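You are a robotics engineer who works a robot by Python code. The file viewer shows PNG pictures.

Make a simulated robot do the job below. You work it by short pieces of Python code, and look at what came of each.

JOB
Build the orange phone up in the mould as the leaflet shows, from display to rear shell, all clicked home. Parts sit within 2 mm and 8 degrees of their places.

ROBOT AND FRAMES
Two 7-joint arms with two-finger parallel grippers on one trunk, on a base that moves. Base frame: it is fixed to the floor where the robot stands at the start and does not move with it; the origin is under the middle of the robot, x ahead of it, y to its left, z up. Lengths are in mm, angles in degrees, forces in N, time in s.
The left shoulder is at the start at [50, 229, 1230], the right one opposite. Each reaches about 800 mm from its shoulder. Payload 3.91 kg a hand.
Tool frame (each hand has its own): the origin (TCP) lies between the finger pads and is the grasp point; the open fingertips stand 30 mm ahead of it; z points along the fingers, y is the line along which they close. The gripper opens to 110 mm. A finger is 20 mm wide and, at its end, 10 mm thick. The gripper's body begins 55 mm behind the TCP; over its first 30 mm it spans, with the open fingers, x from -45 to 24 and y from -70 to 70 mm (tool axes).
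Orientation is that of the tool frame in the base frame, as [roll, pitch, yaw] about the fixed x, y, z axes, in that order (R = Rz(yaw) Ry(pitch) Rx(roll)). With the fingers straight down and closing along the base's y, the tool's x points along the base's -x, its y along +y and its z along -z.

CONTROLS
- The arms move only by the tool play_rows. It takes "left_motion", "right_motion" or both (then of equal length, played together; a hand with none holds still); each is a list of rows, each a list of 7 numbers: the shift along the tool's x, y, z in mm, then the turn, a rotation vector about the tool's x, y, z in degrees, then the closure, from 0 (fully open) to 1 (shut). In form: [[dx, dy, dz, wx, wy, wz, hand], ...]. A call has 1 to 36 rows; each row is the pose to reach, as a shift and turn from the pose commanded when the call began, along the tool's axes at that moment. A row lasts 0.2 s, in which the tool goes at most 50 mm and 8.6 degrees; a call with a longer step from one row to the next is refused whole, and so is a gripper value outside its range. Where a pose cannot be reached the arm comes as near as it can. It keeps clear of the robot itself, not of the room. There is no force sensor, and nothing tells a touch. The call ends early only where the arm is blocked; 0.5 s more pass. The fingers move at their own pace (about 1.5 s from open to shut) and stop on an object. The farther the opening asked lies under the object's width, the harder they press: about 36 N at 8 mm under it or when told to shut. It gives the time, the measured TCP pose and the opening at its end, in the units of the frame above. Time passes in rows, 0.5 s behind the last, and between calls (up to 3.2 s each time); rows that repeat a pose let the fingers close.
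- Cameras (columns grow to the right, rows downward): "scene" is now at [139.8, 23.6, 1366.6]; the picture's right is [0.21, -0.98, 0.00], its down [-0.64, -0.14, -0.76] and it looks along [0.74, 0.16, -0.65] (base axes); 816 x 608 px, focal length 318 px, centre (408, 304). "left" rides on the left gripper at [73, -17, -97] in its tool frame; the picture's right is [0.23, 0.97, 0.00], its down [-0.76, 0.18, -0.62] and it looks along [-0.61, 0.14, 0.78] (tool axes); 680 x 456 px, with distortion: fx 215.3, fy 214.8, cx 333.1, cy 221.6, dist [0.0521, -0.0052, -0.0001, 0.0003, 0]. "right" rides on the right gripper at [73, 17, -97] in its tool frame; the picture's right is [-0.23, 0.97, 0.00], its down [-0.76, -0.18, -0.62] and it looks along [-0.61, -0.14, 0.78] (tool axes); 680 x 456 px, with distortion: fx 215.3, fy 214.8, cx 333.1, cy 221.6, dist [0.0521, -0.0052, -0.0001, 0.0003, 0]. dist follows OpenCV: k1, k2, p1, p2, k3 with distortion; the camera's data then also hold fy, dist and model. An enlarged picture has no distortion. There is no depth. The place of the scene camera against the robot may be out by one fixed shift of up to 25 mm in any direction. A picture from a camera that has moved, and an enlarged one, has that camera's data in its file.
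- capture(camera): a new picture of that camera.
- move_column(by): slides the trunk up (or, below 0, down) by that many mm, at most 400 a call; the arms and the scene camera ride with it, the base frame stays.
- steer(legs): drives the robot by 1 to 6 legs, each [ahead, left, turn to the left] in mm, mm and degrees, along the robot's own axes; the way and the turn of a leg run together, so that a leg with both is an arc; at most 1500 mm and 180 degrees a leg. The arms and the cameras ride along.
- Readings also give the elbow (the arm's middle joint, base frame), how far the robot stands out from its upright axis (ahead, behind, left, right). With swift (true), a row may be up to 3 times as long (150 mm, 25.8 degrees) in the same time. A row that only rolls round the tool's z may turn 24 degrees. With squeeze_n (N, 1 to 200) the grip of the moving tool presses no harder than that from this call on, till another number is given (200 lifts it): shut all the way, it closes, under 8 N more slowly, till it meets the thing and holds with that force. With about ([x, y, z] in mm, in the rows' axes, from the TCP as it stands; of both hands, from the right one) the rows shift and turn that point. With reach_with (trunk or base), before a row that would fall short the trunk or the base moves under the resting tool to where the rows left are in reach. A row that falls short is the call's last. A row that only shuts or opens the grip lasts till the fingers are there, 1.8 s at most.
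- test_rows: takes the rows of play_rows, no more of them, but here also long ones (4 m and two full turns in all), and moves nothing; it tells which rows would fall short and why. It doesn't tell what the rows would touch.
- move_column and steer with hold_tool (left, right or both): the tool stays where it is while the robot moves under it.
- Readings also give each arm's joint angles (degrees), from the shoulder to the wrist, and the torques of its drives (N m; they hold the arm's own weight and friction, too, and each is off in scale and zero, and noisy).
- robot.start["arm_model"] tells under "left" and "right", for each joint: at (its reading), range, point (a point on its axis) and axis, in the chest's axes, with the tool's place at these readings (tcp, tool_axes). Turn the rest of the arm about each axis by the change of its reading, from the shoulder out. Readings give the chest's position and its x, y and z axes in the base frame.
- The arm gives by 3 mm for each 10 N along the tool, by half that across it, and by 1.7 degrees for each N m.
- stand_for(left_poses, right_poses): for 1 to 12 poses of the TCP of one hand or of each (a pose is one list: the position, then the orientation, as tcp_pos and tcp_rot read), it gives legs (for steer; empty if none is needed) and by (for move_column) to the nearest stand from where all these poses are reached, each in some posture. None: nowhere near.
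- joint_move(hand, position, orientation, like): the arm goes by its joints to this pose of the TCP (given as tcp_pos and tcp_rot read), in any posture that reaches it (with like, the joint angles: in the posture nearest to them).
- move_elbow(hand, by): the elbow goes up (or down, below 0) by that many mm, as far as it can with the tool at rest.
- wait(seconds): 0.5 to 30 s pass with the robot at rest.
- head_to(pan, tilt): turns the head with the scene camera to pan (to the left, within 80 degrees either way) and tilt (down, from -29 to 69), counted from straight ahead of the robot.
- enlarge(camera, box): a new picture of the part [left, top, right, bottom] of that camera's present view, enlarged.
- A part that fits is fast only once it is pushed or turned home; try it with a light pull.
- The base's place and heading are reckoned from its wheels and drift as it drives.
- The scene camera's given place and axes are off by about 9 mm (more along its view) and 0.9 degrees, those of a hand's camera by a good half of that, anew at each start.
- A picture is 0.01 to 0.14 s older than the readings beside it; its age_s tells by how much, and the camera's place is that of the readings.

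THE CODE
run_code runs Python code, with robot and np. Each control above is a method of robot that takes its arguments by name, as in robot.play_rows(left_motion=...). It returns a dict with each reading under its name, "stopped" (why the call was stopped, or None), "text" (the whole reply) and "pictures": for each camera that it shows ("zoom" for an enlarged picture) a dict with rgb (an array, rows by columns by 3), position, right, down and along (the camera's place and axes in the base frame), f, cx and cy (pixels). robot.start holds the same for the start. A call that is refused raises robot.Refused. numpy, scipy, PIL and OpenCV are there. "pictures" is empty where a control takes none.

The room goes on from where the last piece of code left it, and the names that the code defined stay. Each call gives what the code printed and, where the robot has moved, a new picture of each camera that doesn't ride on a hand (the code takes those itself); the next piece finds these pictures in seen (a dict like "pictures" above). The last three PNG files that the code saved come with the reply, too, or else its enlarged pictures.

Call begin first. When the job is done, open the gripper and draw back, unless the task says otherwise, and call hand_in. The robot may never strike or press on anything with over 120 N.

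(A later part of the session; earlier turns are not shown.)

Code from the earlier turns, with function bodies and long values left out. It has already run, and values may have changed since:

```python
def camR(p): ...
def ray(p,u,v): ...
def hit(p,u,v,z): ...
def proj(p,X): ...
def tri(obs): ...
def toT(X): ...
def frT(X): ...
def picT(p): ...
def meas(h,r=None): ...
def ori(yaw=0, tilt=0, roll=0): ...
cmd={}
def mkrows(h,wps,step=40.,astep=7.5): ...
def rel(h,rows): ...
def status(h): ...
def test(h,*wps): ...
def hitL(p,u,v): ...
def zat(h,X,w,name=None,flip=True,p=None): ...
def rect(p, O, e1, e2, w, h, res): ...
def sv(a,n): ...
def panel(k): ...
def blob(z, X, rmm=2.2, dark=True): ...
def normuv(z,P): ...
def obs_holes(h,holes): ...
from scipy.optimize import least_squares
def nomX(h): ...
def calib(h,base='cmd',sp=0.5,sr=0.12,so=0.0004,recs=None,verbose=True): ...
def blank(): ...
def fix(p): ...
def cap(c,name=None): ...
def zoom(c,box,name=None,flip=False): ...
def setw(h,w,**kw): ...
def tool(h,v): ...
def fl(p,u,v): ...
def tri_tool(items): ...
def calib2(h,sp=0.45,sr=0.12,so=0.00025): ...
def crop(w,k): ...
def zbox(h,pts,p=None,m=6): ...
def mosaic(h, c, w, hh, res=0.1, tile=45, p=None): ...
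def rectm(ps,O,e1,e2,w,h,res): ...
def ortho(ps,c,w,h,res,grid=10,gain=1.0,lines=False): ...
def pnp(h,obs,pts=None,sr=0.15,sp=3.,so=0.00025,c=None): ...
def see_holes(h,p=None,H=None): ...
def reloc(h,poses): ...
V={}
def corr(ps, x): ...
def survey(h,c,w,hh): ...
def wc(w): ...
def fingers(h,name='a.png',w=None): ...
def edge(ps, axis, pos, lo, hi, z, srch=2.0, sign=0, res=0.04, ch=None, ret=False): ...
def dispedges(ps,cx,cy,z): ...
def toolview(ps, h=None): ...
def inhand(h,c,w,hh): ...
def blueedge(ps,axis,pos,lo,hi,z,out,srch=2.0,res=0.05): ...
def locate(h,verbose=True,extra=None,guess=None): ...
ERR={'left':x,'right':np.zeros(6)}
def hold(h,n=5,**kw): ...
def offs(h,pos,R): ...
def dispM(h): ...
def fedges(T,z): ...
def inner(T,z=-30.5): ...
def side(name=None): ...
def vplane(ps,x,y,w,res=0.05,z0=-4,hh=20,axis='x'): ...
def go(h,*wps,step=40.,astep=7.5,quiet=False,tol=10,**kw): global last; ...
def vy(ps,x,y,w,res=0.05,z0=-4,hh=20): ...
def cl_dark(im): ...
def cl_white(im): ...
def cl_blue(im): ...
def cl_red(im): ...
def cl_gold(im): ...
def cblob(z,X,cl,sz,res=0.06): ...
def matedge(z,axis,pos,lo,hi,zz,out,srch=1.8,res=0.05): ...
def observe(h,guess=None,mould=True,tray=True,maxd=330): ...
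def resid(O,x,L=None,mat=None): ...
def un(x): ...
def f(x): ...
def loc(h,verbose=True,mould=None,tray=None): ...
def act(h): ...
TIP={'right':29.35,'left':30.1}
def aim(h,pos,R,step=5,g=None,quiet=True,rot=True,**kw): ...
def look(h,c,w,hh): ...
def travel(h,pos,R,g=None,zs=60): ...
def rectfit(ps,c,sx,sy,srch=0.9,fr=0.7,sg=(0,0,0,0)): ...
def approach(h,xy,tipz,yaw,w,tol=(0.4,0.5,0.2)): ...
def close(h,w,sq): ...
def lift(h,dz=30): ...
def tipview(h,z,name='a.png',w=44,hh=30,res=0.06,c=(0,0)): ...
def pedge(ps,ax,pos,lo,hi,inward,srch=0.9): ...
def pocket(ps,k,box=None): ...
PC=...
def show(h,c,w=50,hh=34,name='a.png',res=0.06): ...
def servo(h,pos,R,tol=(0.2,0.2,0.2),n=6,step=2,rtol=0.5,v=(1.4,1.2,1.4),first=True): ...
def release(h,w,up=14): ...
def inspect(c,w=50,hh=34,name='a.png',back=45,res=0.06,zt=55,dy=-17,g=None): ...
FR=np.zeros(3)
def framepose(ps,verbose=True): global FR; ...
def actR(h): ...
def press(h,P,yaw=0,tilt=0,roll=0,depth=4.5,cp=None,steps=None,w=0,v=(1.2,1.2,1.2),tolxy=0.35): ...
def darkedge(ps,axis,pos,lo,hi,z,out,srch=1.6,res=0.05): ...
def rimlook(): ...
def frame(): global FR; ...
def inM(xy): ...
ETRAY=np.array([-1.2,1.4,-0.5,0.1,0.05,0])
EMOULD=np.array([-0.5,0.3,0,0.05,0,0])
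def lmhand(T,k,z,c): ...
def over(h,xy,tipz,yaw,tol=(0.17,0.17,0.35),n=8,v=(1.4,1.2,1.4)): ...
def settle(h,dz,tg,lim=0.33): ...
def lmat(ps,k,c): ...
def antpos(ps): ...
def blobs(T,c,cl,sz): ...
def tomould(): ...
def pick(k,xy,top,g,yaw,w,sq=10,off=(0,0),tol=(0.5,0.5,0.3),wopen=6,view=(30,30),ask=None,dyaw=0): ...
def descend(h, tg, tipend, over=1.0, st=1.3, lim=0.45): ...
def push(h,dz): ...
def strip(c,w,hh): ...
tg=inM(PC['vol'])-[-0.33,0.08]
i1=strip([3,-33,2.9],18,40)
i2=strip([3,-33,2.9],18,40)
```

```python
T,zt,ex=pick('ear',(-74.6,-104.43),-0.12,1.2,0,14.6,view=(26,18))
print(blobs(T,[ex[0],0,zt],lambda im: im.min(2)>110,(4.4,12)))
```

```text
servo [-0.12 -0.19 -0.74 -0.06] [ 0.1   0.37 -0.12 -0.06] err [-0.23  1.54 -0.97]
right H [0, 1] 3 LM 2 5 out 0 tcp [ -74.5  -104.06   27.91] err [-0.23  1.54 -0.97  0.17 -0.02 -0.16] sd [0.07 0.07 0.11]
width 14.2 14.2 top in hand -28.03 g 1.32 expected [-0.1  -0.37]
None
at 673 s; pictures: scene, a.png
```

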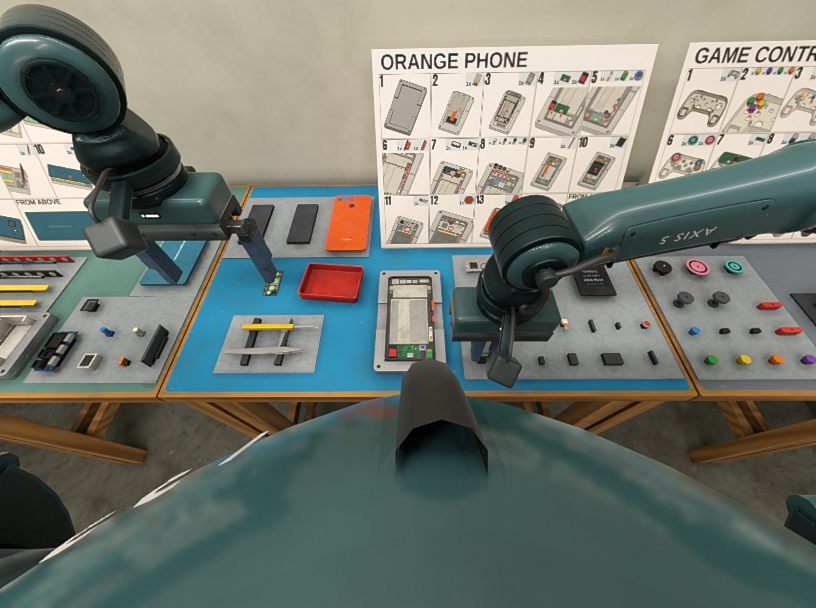

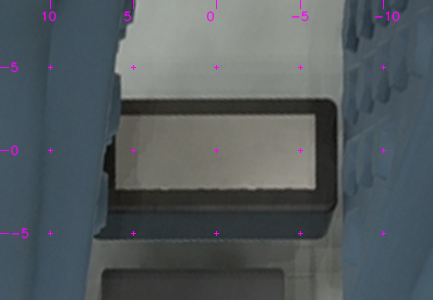

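```python
tomould(); tg=inM(PC['ear'])-[-0.08,0.06]; print(tg)
over('right',tg,4.4,0,tol=(0.15,0.17,0.5)); loc('right'); loc('right',tray=True)
ps=show('right',[69,-22,0.35],30,26,'b.png')
ok=settle('right',1.1,tg,lim=0.28); print(ok)
```

```text
frame [-0.27 -0.71 -0.01] nx 2 ny 5 res 0.02
[ 69.41 -24.3 ]
servo [ 0.81  0.29  0.41 -0.11] [ 0.3  -0.65  0.5  -0.12] [ 0.11  0.2  -0.54 -0.16] [-0.22  0.03  0.2  -0.11] [ 0.32  0.23 -0.09 -0.11] [ 0.2   0.45 -0.06 -0.12] [-0.43  0.06 -0.12 -0.12] [ 0.12  0.16 -0.03 -0.11] err [-0.56  0.83 -0.67]
right H [3] 6 LM 0 0 out 0 tcp [ 69.51 -24.14  33.72] err [-0.58  0.83 -0.67  0.03  0.03 -0.23] sd [0.31 0.18 0.15]
right H [3] 6 LM 4 3 out 0 tcp [ 69.49 -24.29  33.63] err [-0.6   0.69 -0.76  0.18  0.02 -0.2 ] sd [0.09 0.05 0.05]
settled off [0.15 0.17] tip z 3.769552919421038 err [-0.54  0.84 -0.17]
True
at 692 s; pictures: scene, b.png
```

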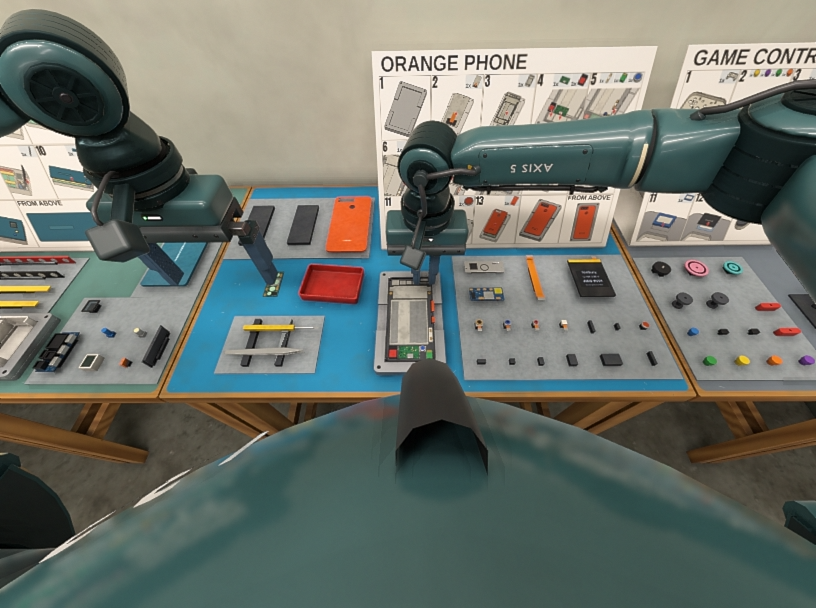

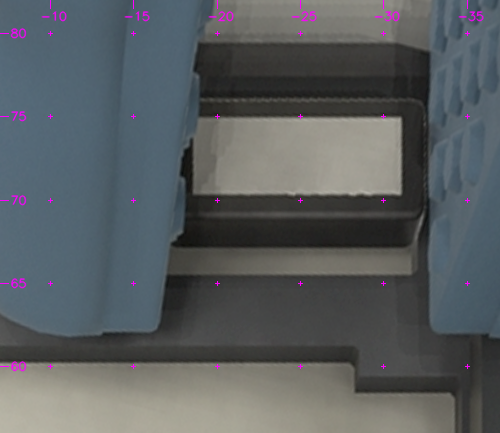

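```python
def loc(h,verbose=True,mould=None,tray=None):
    c=cmd[h][0]; near=c[1]>-75
    O=observe(h,guess=ERR[h],mould=(c[1]>-220) if mould is None else mould,tray=((not near) or c[0]>12) and h=='right' if tray is None else tray,maxd=270)
    s0=least_squares(lambda x:resid(O,x),ERR[h],loss='soft_l1'); s=least_squares(lambda x:resid(O,x),s0.x,loss='cauchy',f_scale=3)
    sd=np.sqrt(np.diag(np.linalg.inv(s.jac.T@s.jac))); ERR[h]=s.x
    if verbose: print(h,'H',list(O['holes']),len(O['medge']),'LM',len(O['lm']),len(O['tedge']),'out',int((abs(s.fun)>4).sum()),'tcp',c+s.x[:3],'err',s.x,'sd',sd[:3])
    return s.x
release('right',18.6)
def farlook(c,w,hh,name='a.png',g=None):
    travel('right',[105,c[1]*0.5-17,58],ori(0),g,zs=58); hold('right',3); loc('right'); return show('right',c,w,hh,name)
ps=farlook([69,-22,1.75],30,20,g=1.0); print(blobs(ps,[*inM(PC['ear']),1.75],lambda im: im.min(2)>130,(4.4,12)),inM(PC['ear']))
```

```text
opened 18.3
right H [2, 3] 5 LM 2 3 out 0 tcp [103.24 -27.73  57.51] err [-1.76  0.27 -0.49  0.14  0.18 -0.08] sd [0.15 0.07 0.1 ]
(array([ 69.42, -24.03,   1.75]), (4.5, 12.0)) [ 69.33 -24.24]
at 696 s; pictures: scene, a.png
```

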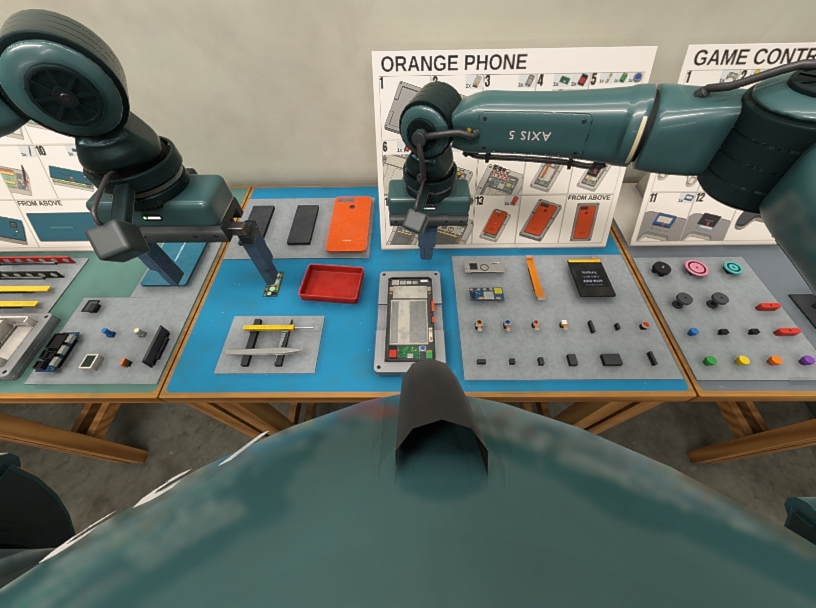

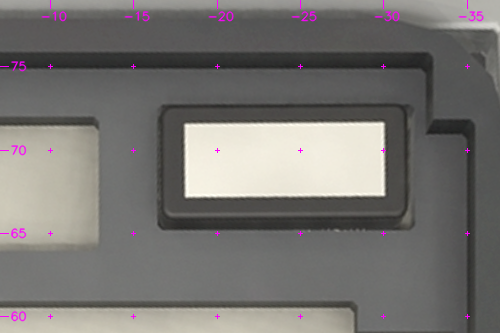

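```python
press('right',[63.6,-21.5,1.75],0,0,steps=[0.8,3,5.5],v=(-1.2,1.2,1.2))
ps=farlook([69,-22,1.75],30,20,None); b=blobs(ps,[*inM(PC['ear']),1.75],lambda im: im.min(2)>130,(4.4,12)); frame(); print('after',b,inM(PC['ear']))
ERR['right']=ETRAY.copy(); travel('right',[95,-145,58],ori(0),wc(80)); hold('right'); loc('right')
V['n3']=look('right',[72,-130,-2.5],80,100)
mb=rectfit(V['n3'],[44,-127.5,-2.4],25.6,55.3,srch=0.8); pl=rectfit(V['n3'],[103,-131.2,-2.95],24.7,67.5,srch=0.9)
sv(ortho(V['n3'],[73,-130,-2.6],80,94,0.09,grid=5),'a.png'); print(V['n3'][0]['position'])
```

```text
servo [ 0.2   0.12 -0.35 -0.08] err [-1.2   0.59 -1.32]
  over 0.8 contact [ 64.41 -21.24   1.56] tq [12.73, -0.66, 6.58]
  over 3 contact [ 64.55 -21.24   1.56] tq [12.38, -0.45, 5.67]
  over 5.5 contact [ 64.56 -21.21   1.42] tq [10.58, -1.03, 4.08]
right H [2, 3] 8 LM 2 3 out 0 tcp [104.37 -28.01  56.93] err [-0.63 -0.01 -1.07  0.12  0.07 -0.07] sd [0.14 0.07 0.1 ]
frame [ 0.35 -0.64  0.02] nx 2 ny 5 res 0.01
after (array([ 69.98, -24.12,   1.75]), (4.56, 12.059999999999999)) [ 69.96 -24.14]
right H [2, 3] 3 LM 2 2 out 0 tcp [  93.12 -144.41   57.03] err [-1.88  0.59 -0.97  0.24  0.1  -0.07] sd [0.18 0.09 0.22]
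{'N': 31.82, 'F': 57.49, 'R': -155.1, 'L': -99.48, 'cx': 44.66, 'cy': -127.29, 'sx': 25.67, 'sy': 55.62} yaw [ 0.07 -0.01  0.07 -0.  ]
{'N': 90.19, 'F': 115.91, 'R': -165.58, 'L': -97.21, 'cx': 103.05, 'cy': -131.4, 'sx': 25.72, 'sy': 68.38} yaw [-0.03 -0.08  0.12 -3.46]
[  17.83 -128.09  149.72]
at 714 s; pictures: scene, a.png
```

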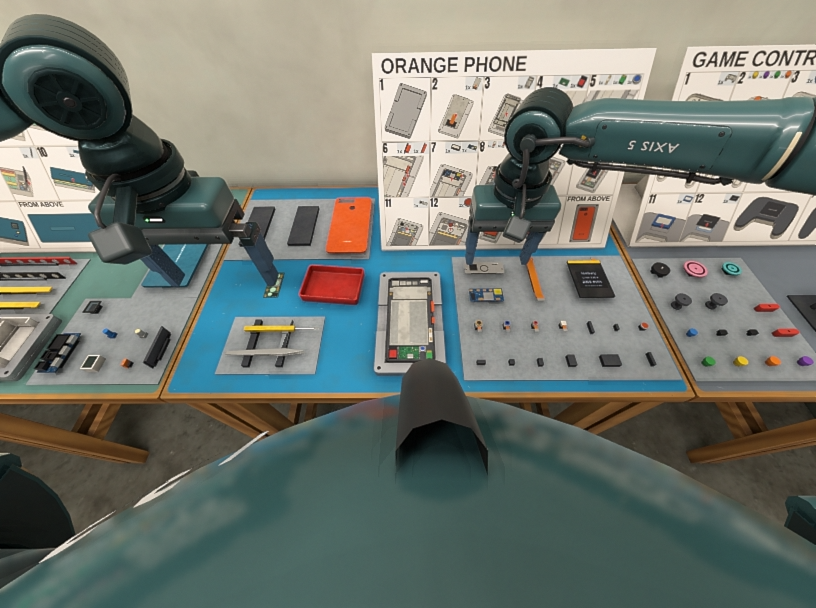

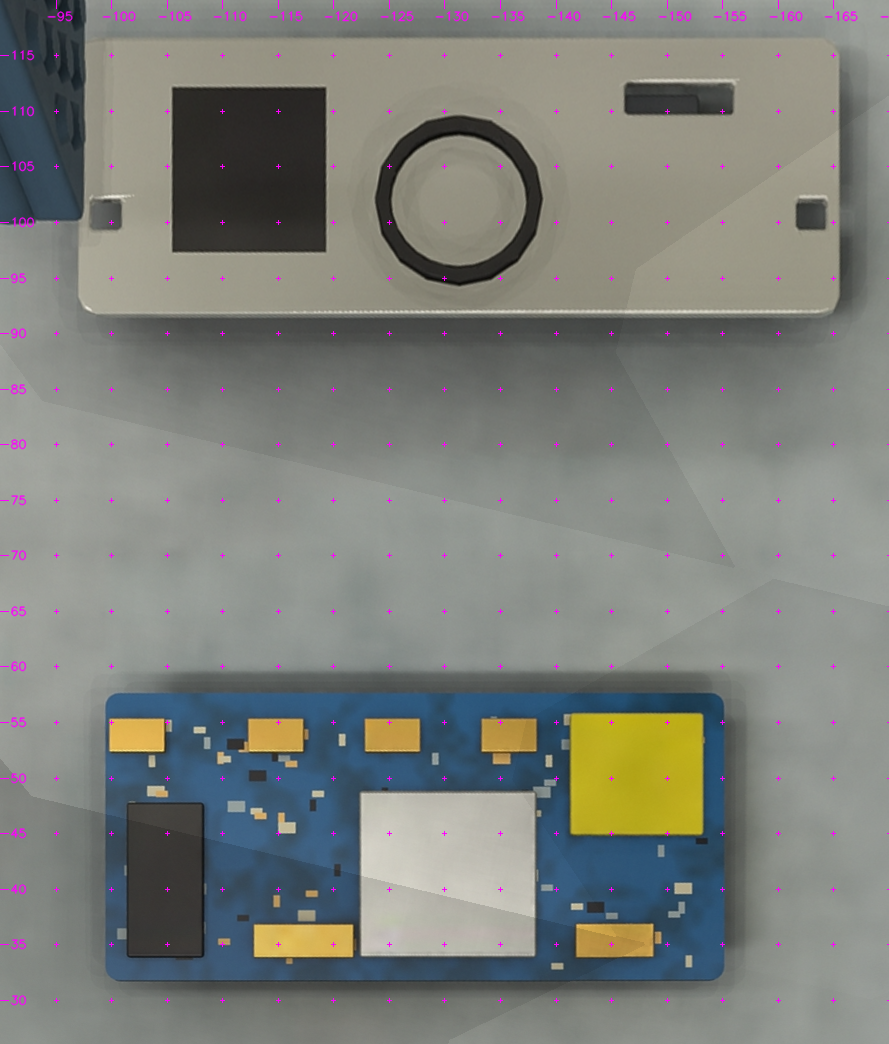

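```python
T,zt,ex=pick('mbY',(44.66,-127.29),-2.3,1.5,-90,25.6,view=(40,66),sq=10)
o=dict(N=edge(T,'x',ex[0]-27.7,-8,8,zt,1.2,0),F=edge(T,'x',ex[0]+27.7,-8,6,zt,1.2,0),R1=edge(T,'y',-12.8,-26,-16,zt,1),R2=edge(T,'y',-12.8,18,26,zt,1),L1=edge(T,'y',12.8,-26,-16,zt,1)); print(o)
```

```text
servo [ 0.34 -0.52 -1.01 -0.12] [ 0.3  -0.18  0.41 -0.11] [-0.49  0.14 -0.34 -0.12] [-0.35  0.13 -0.13 -0.13] err [-1.4   1.16 -1.  ]
right H [1] 0 LM 4 7 out 0 tcp [  44.31 -127.17   25.4 ] err [-1.41  1.15 -1.02 -0.05 -0.18 -0.26] sd [0.06 0.07 0.09]
width 25.3 25.3 top in hand -27.72 g 1.63 expected [0.13 0.35]
{'N': np.float64(-27.93321197278826), 'F': np.float64(27.46942958225591), 'R1': np.float64(-12.627179296776143), 'R2': np.float64(-12.829937812849838), 'L1': np.float64(13.137759037243883)}
at 730 s; pictures: scene, a.png
```

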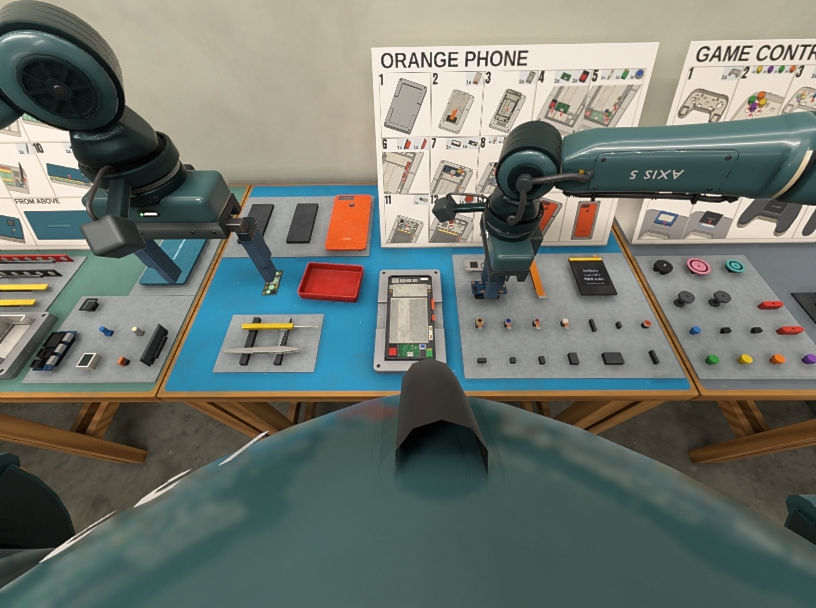

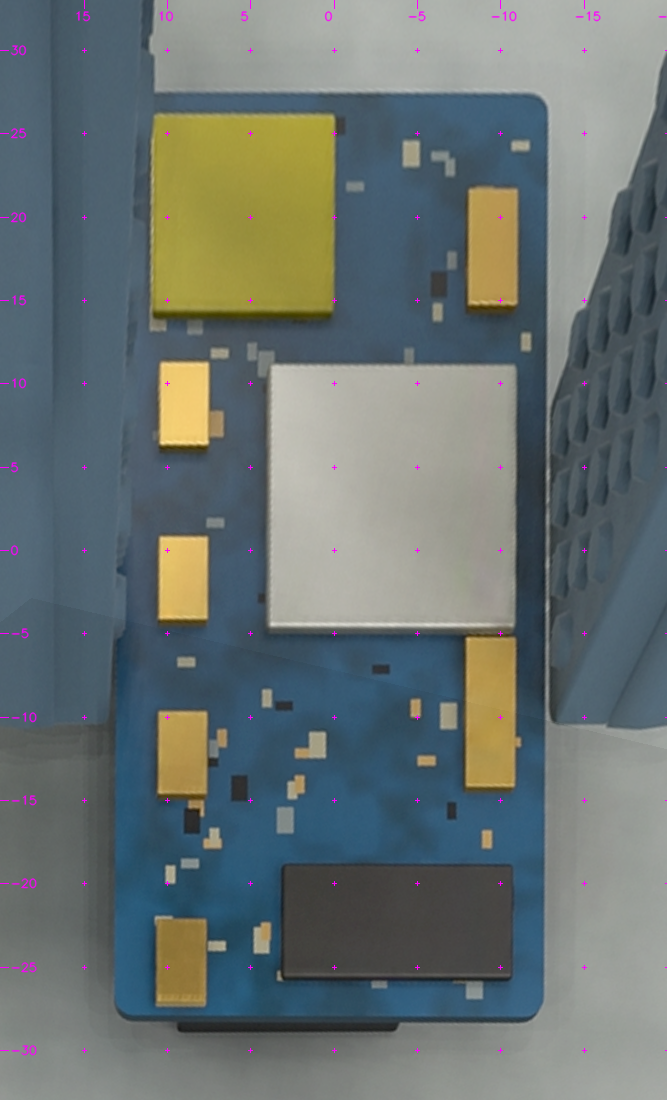

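```python
tomould(); tg=inM(PC['mb'])-[0.1,-0.03]; print(tg)
over('right',tg,1.6,-89.75,tol=(0.15,0.15,0.5)); loc('right'); print(offs('right',np.r_[tg,0],ori(-89.75))[1])
ok=settle('right',act('right')[2]-29.35-0.6,tg,lim=0.25); print(ok)
ps=show('right',[48.5,0,0.35],76,40,res=0.07)
```

```text
frame [ 0.35 -0.66  0.03] nx 1 ny 6 res 0.01
[48.5  -0.24]
servo [ 0.01 -0.3  -0.12 -0.11] [-0.01  0.1   0.16 -0.12] err [-1.09  0.83 -0.56]
right H [0, 1, 3] 10 LM 0 2 out 0 tcp [48.49 -0.15 31.11] err [-1.09  0.82 -0.56  0.12 -0.05 -0.22] sd [0.07 0.07 0.13]
[ 0.12 -0.05 -0.12]
settled off [-0.01  0.07] tip z 0.669114284832709 err [-1.08  0.79 -0.49]
True
at 744 s; pictures: scene, a.png
```

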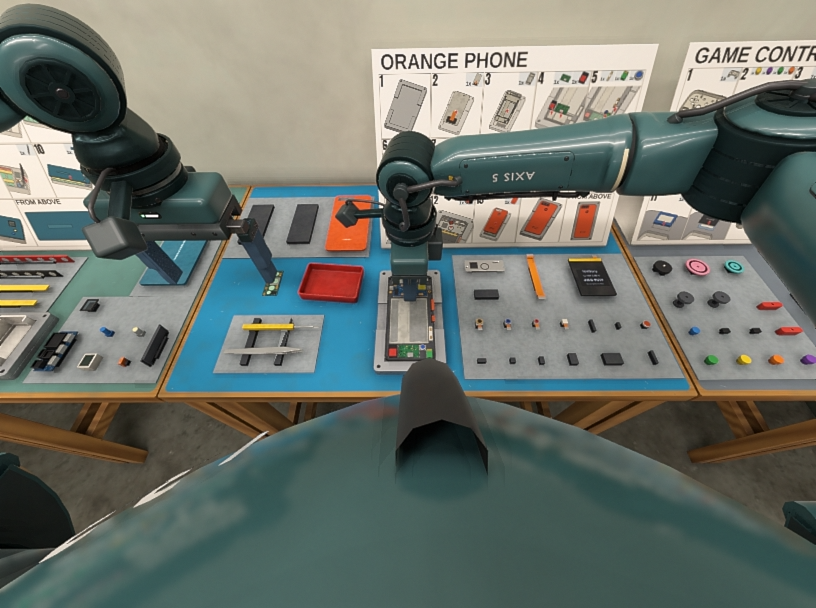

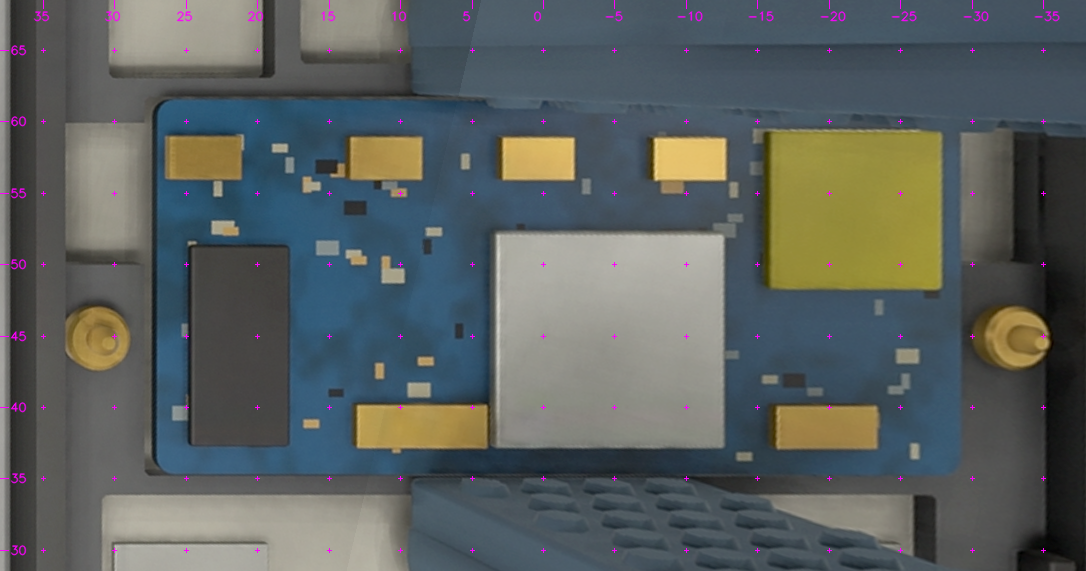

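```python
release('right',29.8)
def mbpos(ps): 
    b=blobs(ps,[*inM(np.array(PC['mb'])+[5.61,-19.89]),0.15],cl_gold,(10.8,11.9)); return b, inM(np.array(PC['mb'])+[5.61,-19.89])
ps=farlook([48.5,0,-0.4],76,36,g=1.0); print(mbpos(ps)); rectfit(ps,[*inM(PC['mb']),-0.4],25.6,55.55,srch=0.6)
```

```text
opened 29.3
right H [2, 3] 9 LM 1 3 out 0 tcp [103.98 -16.68  57.13] err [-1.02  0.32 -0.87 -0.01  0.16  0.06] sd [0.16 0.1  0.11]
((array([ 54.01, -20.02,   0.15]), (10.92, 12.059999999999999)), array([ 54.21, -20.16]))
{'N': 35.65, 'F': 61.51, 'R': -28.12, 'L': 27.67, 'cx': 48.58, 'cy': -0.22, 'sx': 25.86, 'sy': 55.79} yaw [-0.49 -0.05  1.93 -0.48]
at 750 s; pictures: scene, a.png
```

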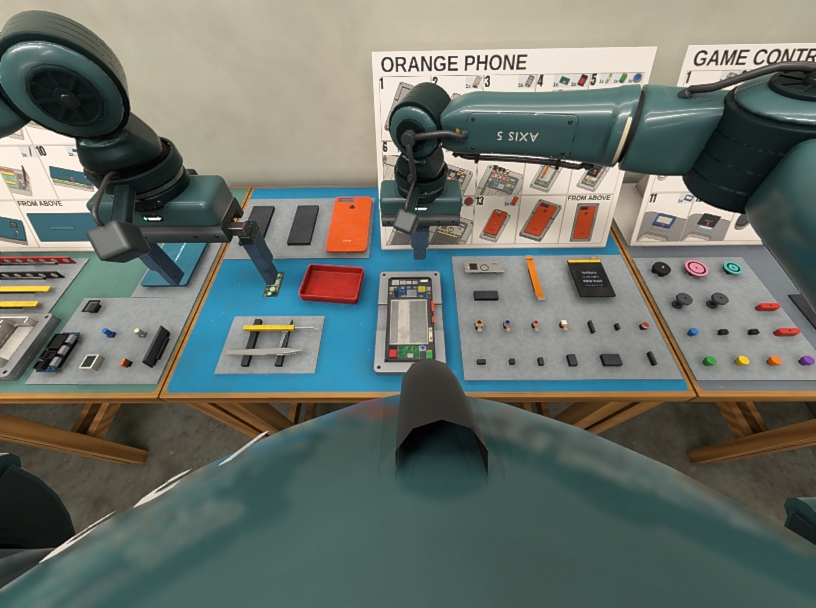

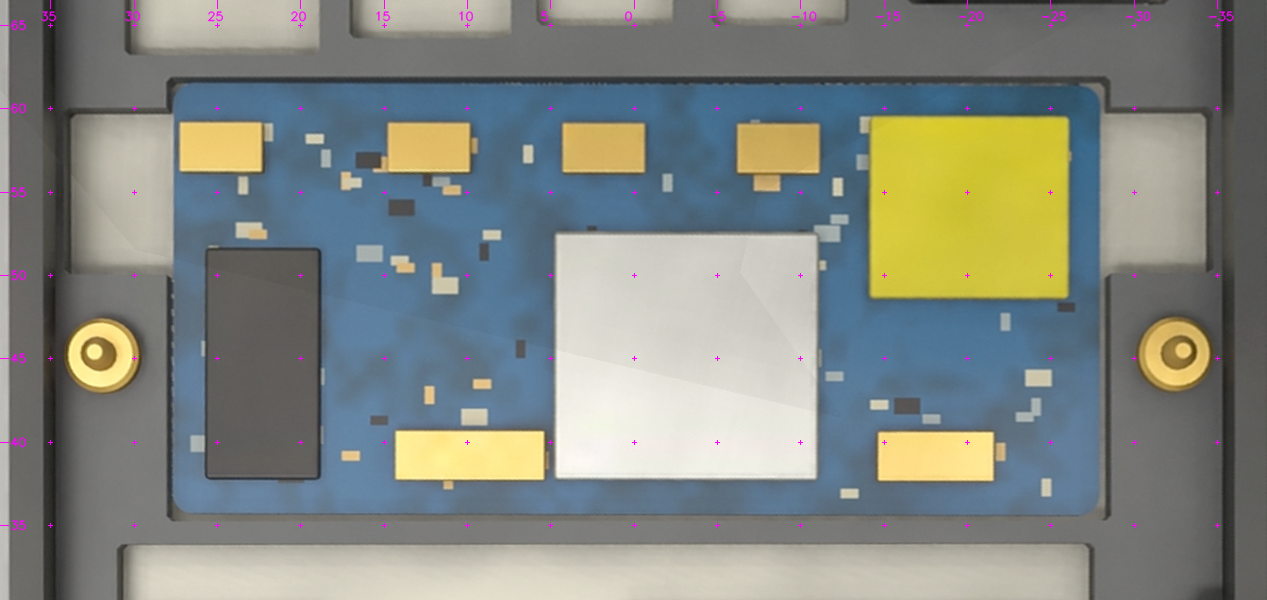

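```python
press('right',[48.3,-1.5,0.15],0,0,steps=[1.0,3,5.5])
ps=farlook([48.5,0,-0.4],76,36,None); b=blobs(ps,[*inM(np.array(PC['mb'])+[5.61,-19.89]),0.15],cl_gold,(10.8,11.9))
b2=[blobs(ps,[39.2,9.9,0.3],cl_gold,(3.0,9.0)),blobs(ps,[39.2,-18.1,0.3],cl_gold,(3.0,7.0))]; V['mb']=ps
frame(); print(b,inM(np.array(PC['mb'])+[5.61,-19.89])); print(b2); FRmb=FR.copy()
ERR['right']=ETRAY.copy(); travel('right',[50,-190,55],ori(0),wc(80)); hold('right'); loc('right')
V['n4']=look('right',[-16,-172,1],160,26)
sv(np.hstack([ortho(V['n4'],[-16,y,1.1],17,26,0.05,grid=5) for y in (-107.4,-151.2,-195,-238.7)]),'a.png'); print(V['n4'][0]['position'])
```

```text
servo [-0.14 -0.2   0.45  0.03] err [-0.88  0.17 -0.55]
  over 1.0 contact [48.36 -0.97  0.4 ] tq [12.25, -0.88, 6.4]
  over 3 contact [48.37 -0.96  0.25] tq [11.36, -0.72, 5.22]
  over 5.5 contact [48.41 -0.94  0.18] tq [9.98, -0.99, 4.28]
right H [2, 3] 9 LM 1 3 out 0 tcp [103.7  -16.66  57.39] err [-1.3   0.34 -0.61  0.01  0.01  0.03] sd [0.16 0.1  0.11]
frame [ 0.28 -0.25  0.12] nx 2 ny 6 res 0.04
(array([ 54.07, -19.31,   0.15]), (10.92, 12.0)) [ 54.18 -19.66]
[(array([39.04, 10.45,  0.3 ]), (3.48, 9.0)), (array([ 39.17, -17.52,   0.3 ]), (3.0, 7.62))]
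right H [2] 2 LM 2 3 out 0 tcp [  47.98 -188.07   53.64] err [-2.02  1.93 -1.36  0.27 -0.17 -0.07] sd [0.15 0.08 0.08]
[ -27.75 -171.78  145.98]
at 768 s; pictures: scene, a.png
```

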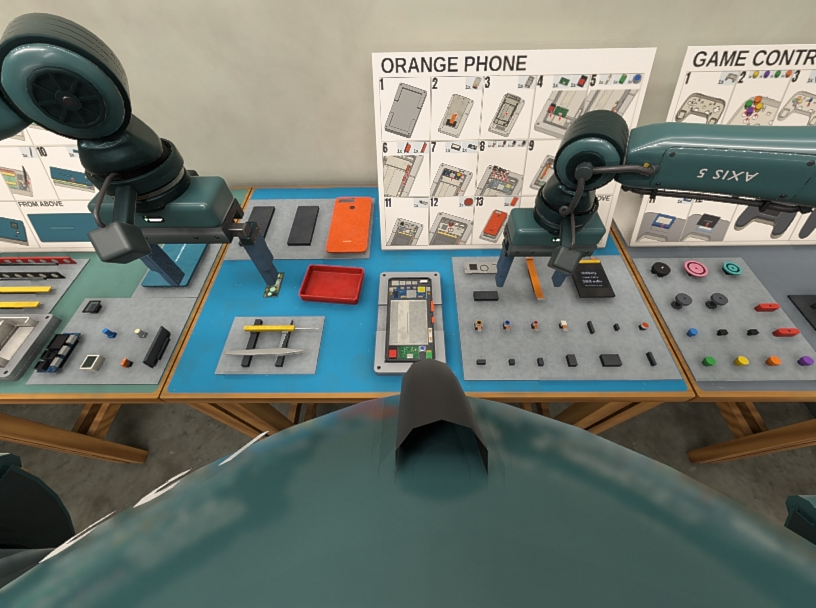

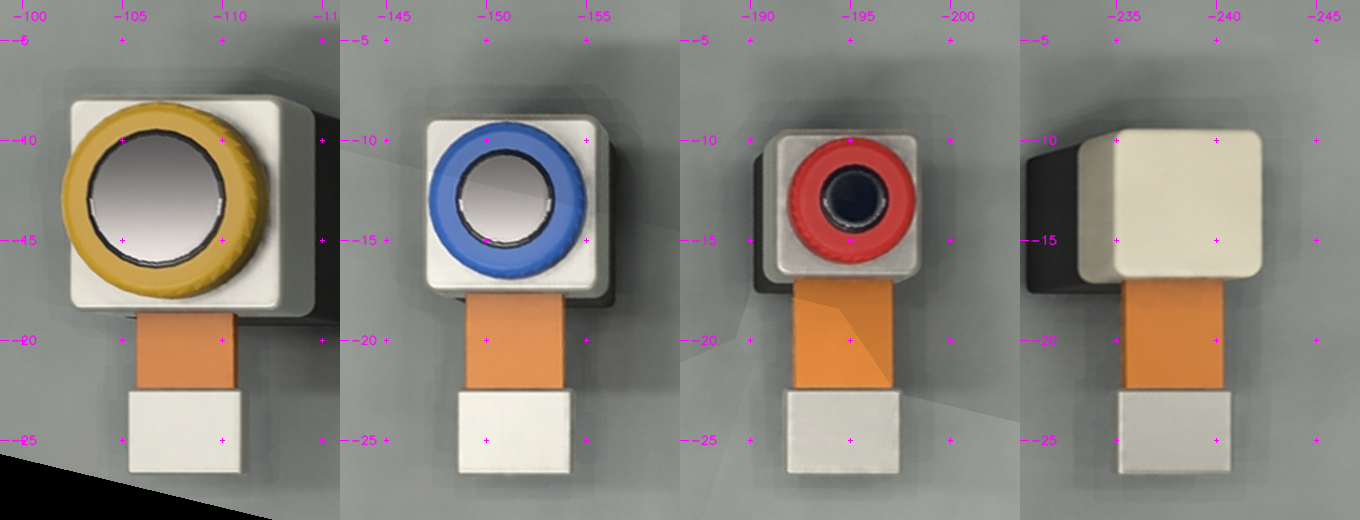

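```python
sv(ortho(V['mb'],[48.5,0,-0.2],72,34,0.05,grid=5,gain=1.3),'a.png'); print(V['mb'][0]['position'])
```

```text
[ 28.22  -0.09 149.88]
at 768 s; pictures: a.png
```

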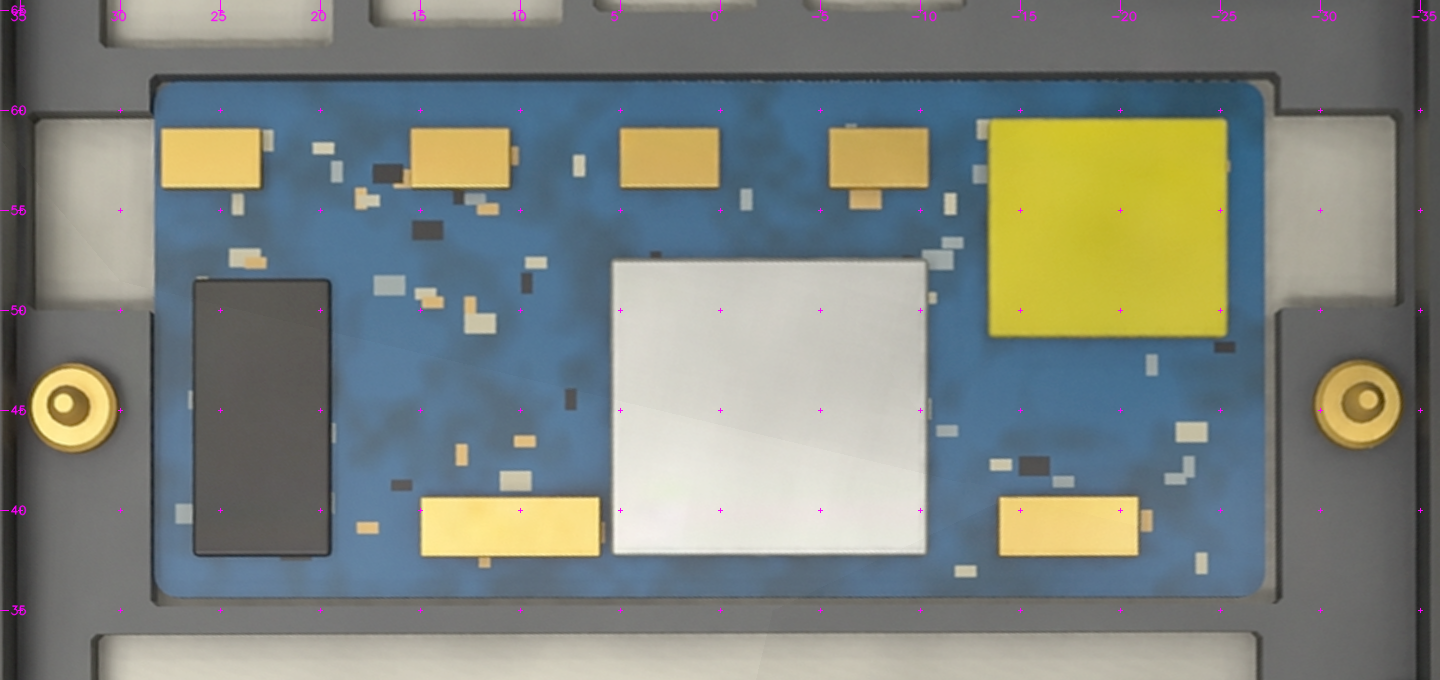

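```python
ERR['right']=EMOULD.copy()
press('right',[48.5,0,0.15],0,0,steps=[1.0,3,5,6.5,8],v=(1.2,-1.2,1.2))
ps=farlook([48.5,0,-0.2],72,34,None); V['mb']=ps; b=blobs(ps,[*inM(np.array(PC['mb'])+[5.61,-19.89]),0.15],cl_gold,(10.8,11.9))
frame(); print(b,inM(np.array(PC['mb'])+[5.61,-19.89]))
sv(ortho(V['mb'],[48.5,0,-0.2],72,34,0.06,grid=5,gain=1.3),'a.png')
```

```text
servo [-0.13 -0.35  0.44  0.27] err [-1.27  0.06 -0.63]
  over 1.0 contact [48.73 -0.44  0.39] tq [12.26, -0.76, 6.21]
  over 3 contact [48.81 -0.28  0.24] tq [11.68, -1.53, 5.35]
  over 5 contact [48.79 -0.27  0.22] tq [9.02, -0.45, 3.93]
  over 6.5 contact [48.79 -0.27  0.17] tq [9.16, -0.65, 3.16]
  over 8 contact [48.78 -0.27  0.13] tq [7.44, -1.3, 2.12]
right H [2, 3] 9 LM 1 3 out 0 tcp [104.14 -16.97  56.66] err [-0.86  0.03 -1.34  0.15  0.08 -0.26] sd [0.16 0.1  0.11]
frame [ 0.34 -0.08  0.07] nx 2 ny 6 res 0.02
(array([ 54.03, -19.17,   0.15]), (10.92, 12.0)) [ 54.23 -19.53]
at 786 s; pictures: scene, a.png
```

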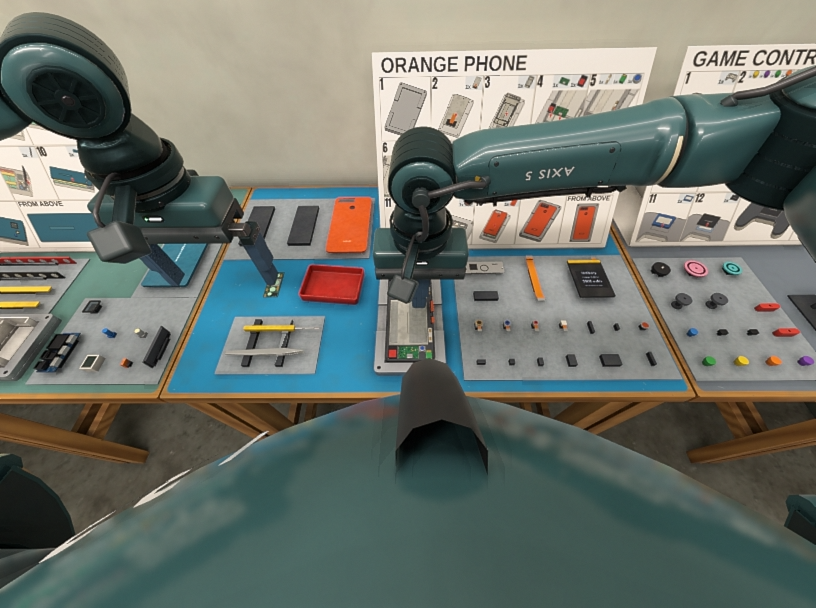

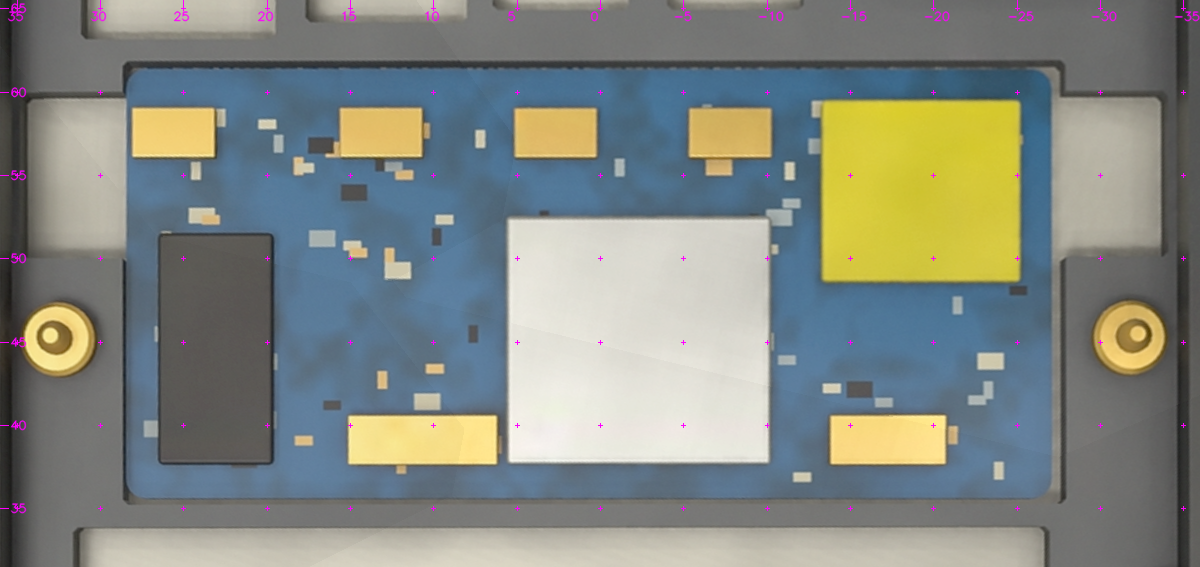

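```python
def drag(P,vec,yaw=0,tilt=0,over=1.3,cp=None):
    h='right'; R=ori(yaw,tilt); P=np.array(P,float); cp=np.array([9.7*np.sign(tilt),0,TIP[h]]) if cp is None else np.array(cp,float); T=P-R@cp
    travel(h,T+[0,0,12]-ERR[h][:3],R,1.0,zs=T[2]+20); hold(h,4); loc(h,verbose=False)
    servo(h,T+[0,0,2.5],R,tol=(0.5,0.5,0.5),step=3,n=3); c0=cmd[h][0].copy(); e0=ERR[h].copy()
    c1=c0-[0,0,2.5+over]; go(h,(c1,None,None,0.8),(None,),quiet=True); loc(h,verbose=False); print(' touch',act(h)+actR(h)@cp)
    c2=c1+np.r_[vec,0]; go(h,(c2,None,None,0.5),(None,),(None,),quiet=True); loc(h,verbose=False); print(' dragged',act(h)+actR(h)@cp)
    go(h,(c2+[0,0,4],None,None,1.3),(c2+[0,0,15],None,None,5),quiet=True); ERR[h]=e0
drag([48.5,1,0.35],[0,-3.0])
ps=farlook([48.5,0,-0.2],72,34,None); V['mb']=ps; b=blobs(ps,[*inM(np.array(PC['mb'])+[5.61,-19.89]),0.15],cl_gold,(10.8,11.9))
frame(); print(b,inM(np.array(PC['mb'])+[5.61,-19.89])); blank()
```

```text
servo [ 0.24 -0.2   0.1  -0.24] err [-0.73  0.49 -0.85]
 touch [48.83  0.98  0.39]
 dragged [48.58 -1.14  0.41]
right H [2, 3] 9 LM 1 3 out 0 tcp [104.14 -16.37  57.24] err [-0.86  0.63 -0.76  0.16  0.07 -0.22] sd [0.16 0.1  0.11]
frame [ 0.29 -0.73 -0.02] nx 2 ny 5 res 0.01
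(array([ 53.85, -20.57,   0.15]), (10.92, 12.059999999999999)) [ 54.14 -20.26]
at 800 s; pictures: scene, n.png
```

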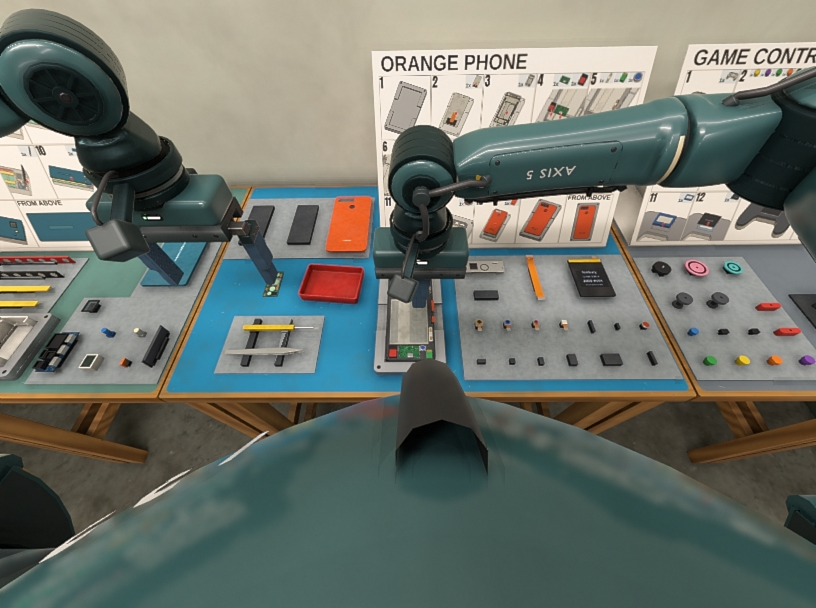

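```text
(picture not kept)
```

```python
def toF(P): a=np.radians(FR[2]); x,y=P[0]-FR[0],P[1]-FR[1]; return np.array([x+a*y,y-a*x])
def nearstate():
    ps=look('right',[-62,0,1.5],72,30); out={}
    for k,c,z,cl,sz in (('spk',(-65.03,25.75),2.75,cl_red,(11,10)),('vib',PC['vib'],1.4,cl_blue,(6.2,6.2)),('jack',(-61.8,-27.46),2.8,cl_gold,(2.5,5.8))):
        b=blobs(ps,[*inM(c),z],cl,sz); out[k]=None if b is None else toF(b[0])-c
    c=inM((-68.5,0.3)); 
    out['usb']=toF([(edge(ps,'x',c[0]+3.3,c[1]-3,c[1]+3,2,1.2,-1)),(edge(ps,'y',c[1]+4.3,c[0]-2,c[0]+2,2,1.2,-1)+edge(ps,'y',c[1]-4.3,c[0]-2,c[0]+2,2,1.2,1))/2])
    print(out); return ps
def earstate():
    ps=farlook([69,-22,1.7],30,20,None); b=blobs(ps,[*inM(PC['ear']),1.7],lambda im: im.min(2)>130,(4.4,12)); frame(); print('ear',toF(b[0])-PC['ear'])
nearstate()
drag([-62,2.0,0.4],[0,3.0],tilt=10); frame(); nearstate()
drag([-62,3.0,0.4],[0,-3.0],tilt=10); frame(); nearstate()
earstate(); drag([63.6,-22,1.7],[0,3.0]); earstate(); blank()
```

```text
{'spk': array([-0.03,  0.  ]), 'vib': array([ 0.01, -0.09]), 'jack': array([-0.  , -0.12]), 'usb': array([-65.92,   0.36])}
servo [ 0.22  0.5  -0.02  0.23] [-0.21  0.14 -0.37  0.24] err [-0.21  0.96 -1.12]
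 touch [-62.11   2.19   0.4 ]
 dragged [-62.13   4.11   0.43]
frame [ 0.32 -0.14 -0.15] nx 2 ny 6 res 0.02
{'spk': array([-0.03,  0.08]), 'vib': array([ 0.01, -0.03]), 'jack': array([-0.  , -0.06]), 'usb': array([-65.92,   0.43])}
servo [-0.06  0.7  -0.42 -0.1 ] [-0.03 -0.28  0.7  -0.11] [-0.05  0.77 -0.32 -0.1 ] err [-0.37  1.35 -0.67]
 touch [-61.7    3.79   0.38]
 dragged [-61.79   2.87   0.34]
frame [ 0.17 -0.73 -0.03] nx 2 ny 5 res 0.02
{'spk': array([-0.03,  0.02]), 'vib': array([ 0.03, -0.09]), 'jack': array([ 0.  , -0.12]), 'usb': array([-65.9 ,   0.35])}
right H [2, 3] 8 LM 1 3 out 0 tcp [103.79 -27.85  57.15] err [-1.21  0.15 -0.85  0.05  0.07  0.  ] sd [0.17 0.1  0.1 ]
frame [ 0.2  -0.73 -0.02] nx 2 ny 5 res 0.01
ear [0.05 0.01]
servo [-0.03 -0.51  0.2  -0.01] [ 0.19  0.38 -0.16 -0.  ] err [-1.31  0.65 -0.44]
 touch [ 63.97 -21.72   1.8 ]
 dragged [ 64.24 -19.76   1.82]
right H [2, 3] 8 LM 1 3 out 0 tcp [103.22 -27.67  57.68] err [-1.78  0.33 -0.32  0.06  0.09  0.  ] sd [0.17 0.1  0.1 ]
frame [ 0.26 -0.21  0.17] nx 2 ny 6 res 0.04
ear [0.06 0.05]
at 847 s; pictures: scene, n.png
```

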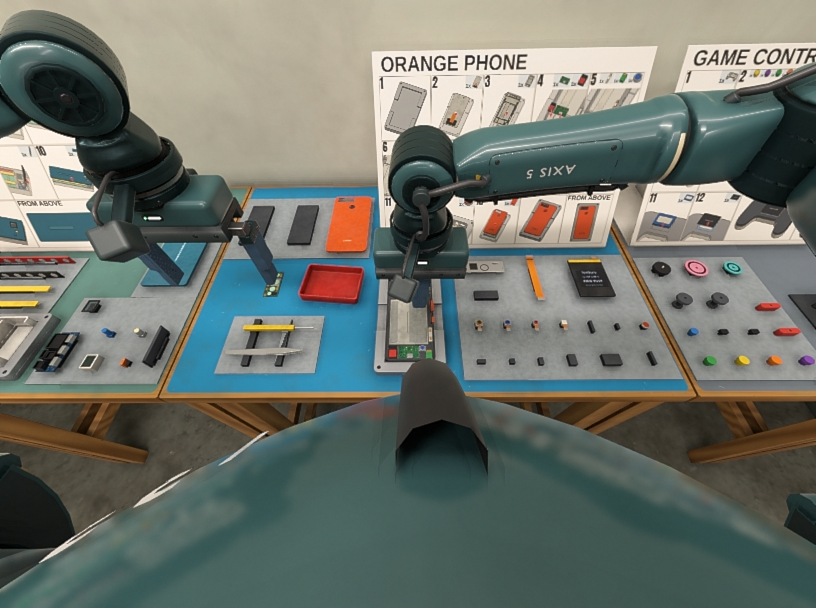

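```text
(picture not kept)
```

```python
travel('right',[55,-20,70],ori(-45,10)); go('right',([45,10,48],ori(-90,35),0.),quiet=True); hold('right'); loc('right')
ps=look('right',[50,0,0],76,40); V['low']=ps; print(ps[0]['position'])
a=ortho(ps,[49,0,0.35],76,40,0.06,grid=5,gain=1.3)
b=vy(ps,54,27.3,30,res=0.024,z0=0,hh=8)
sv(np.vstack([a[:,:1250],b]),'a.png')
```

```text
right H [0, 1, 2, 3] 3 LM 1 0 out 0 tcp [43.57 10.35 47.75] err [-1.43  0.35 -0.25  0.12  0.14  0.01] sd [0.09 0.11 0.09]
[ 60.24 125.16  80.4 ]
at 852 s; pictures: scene, a.png
```

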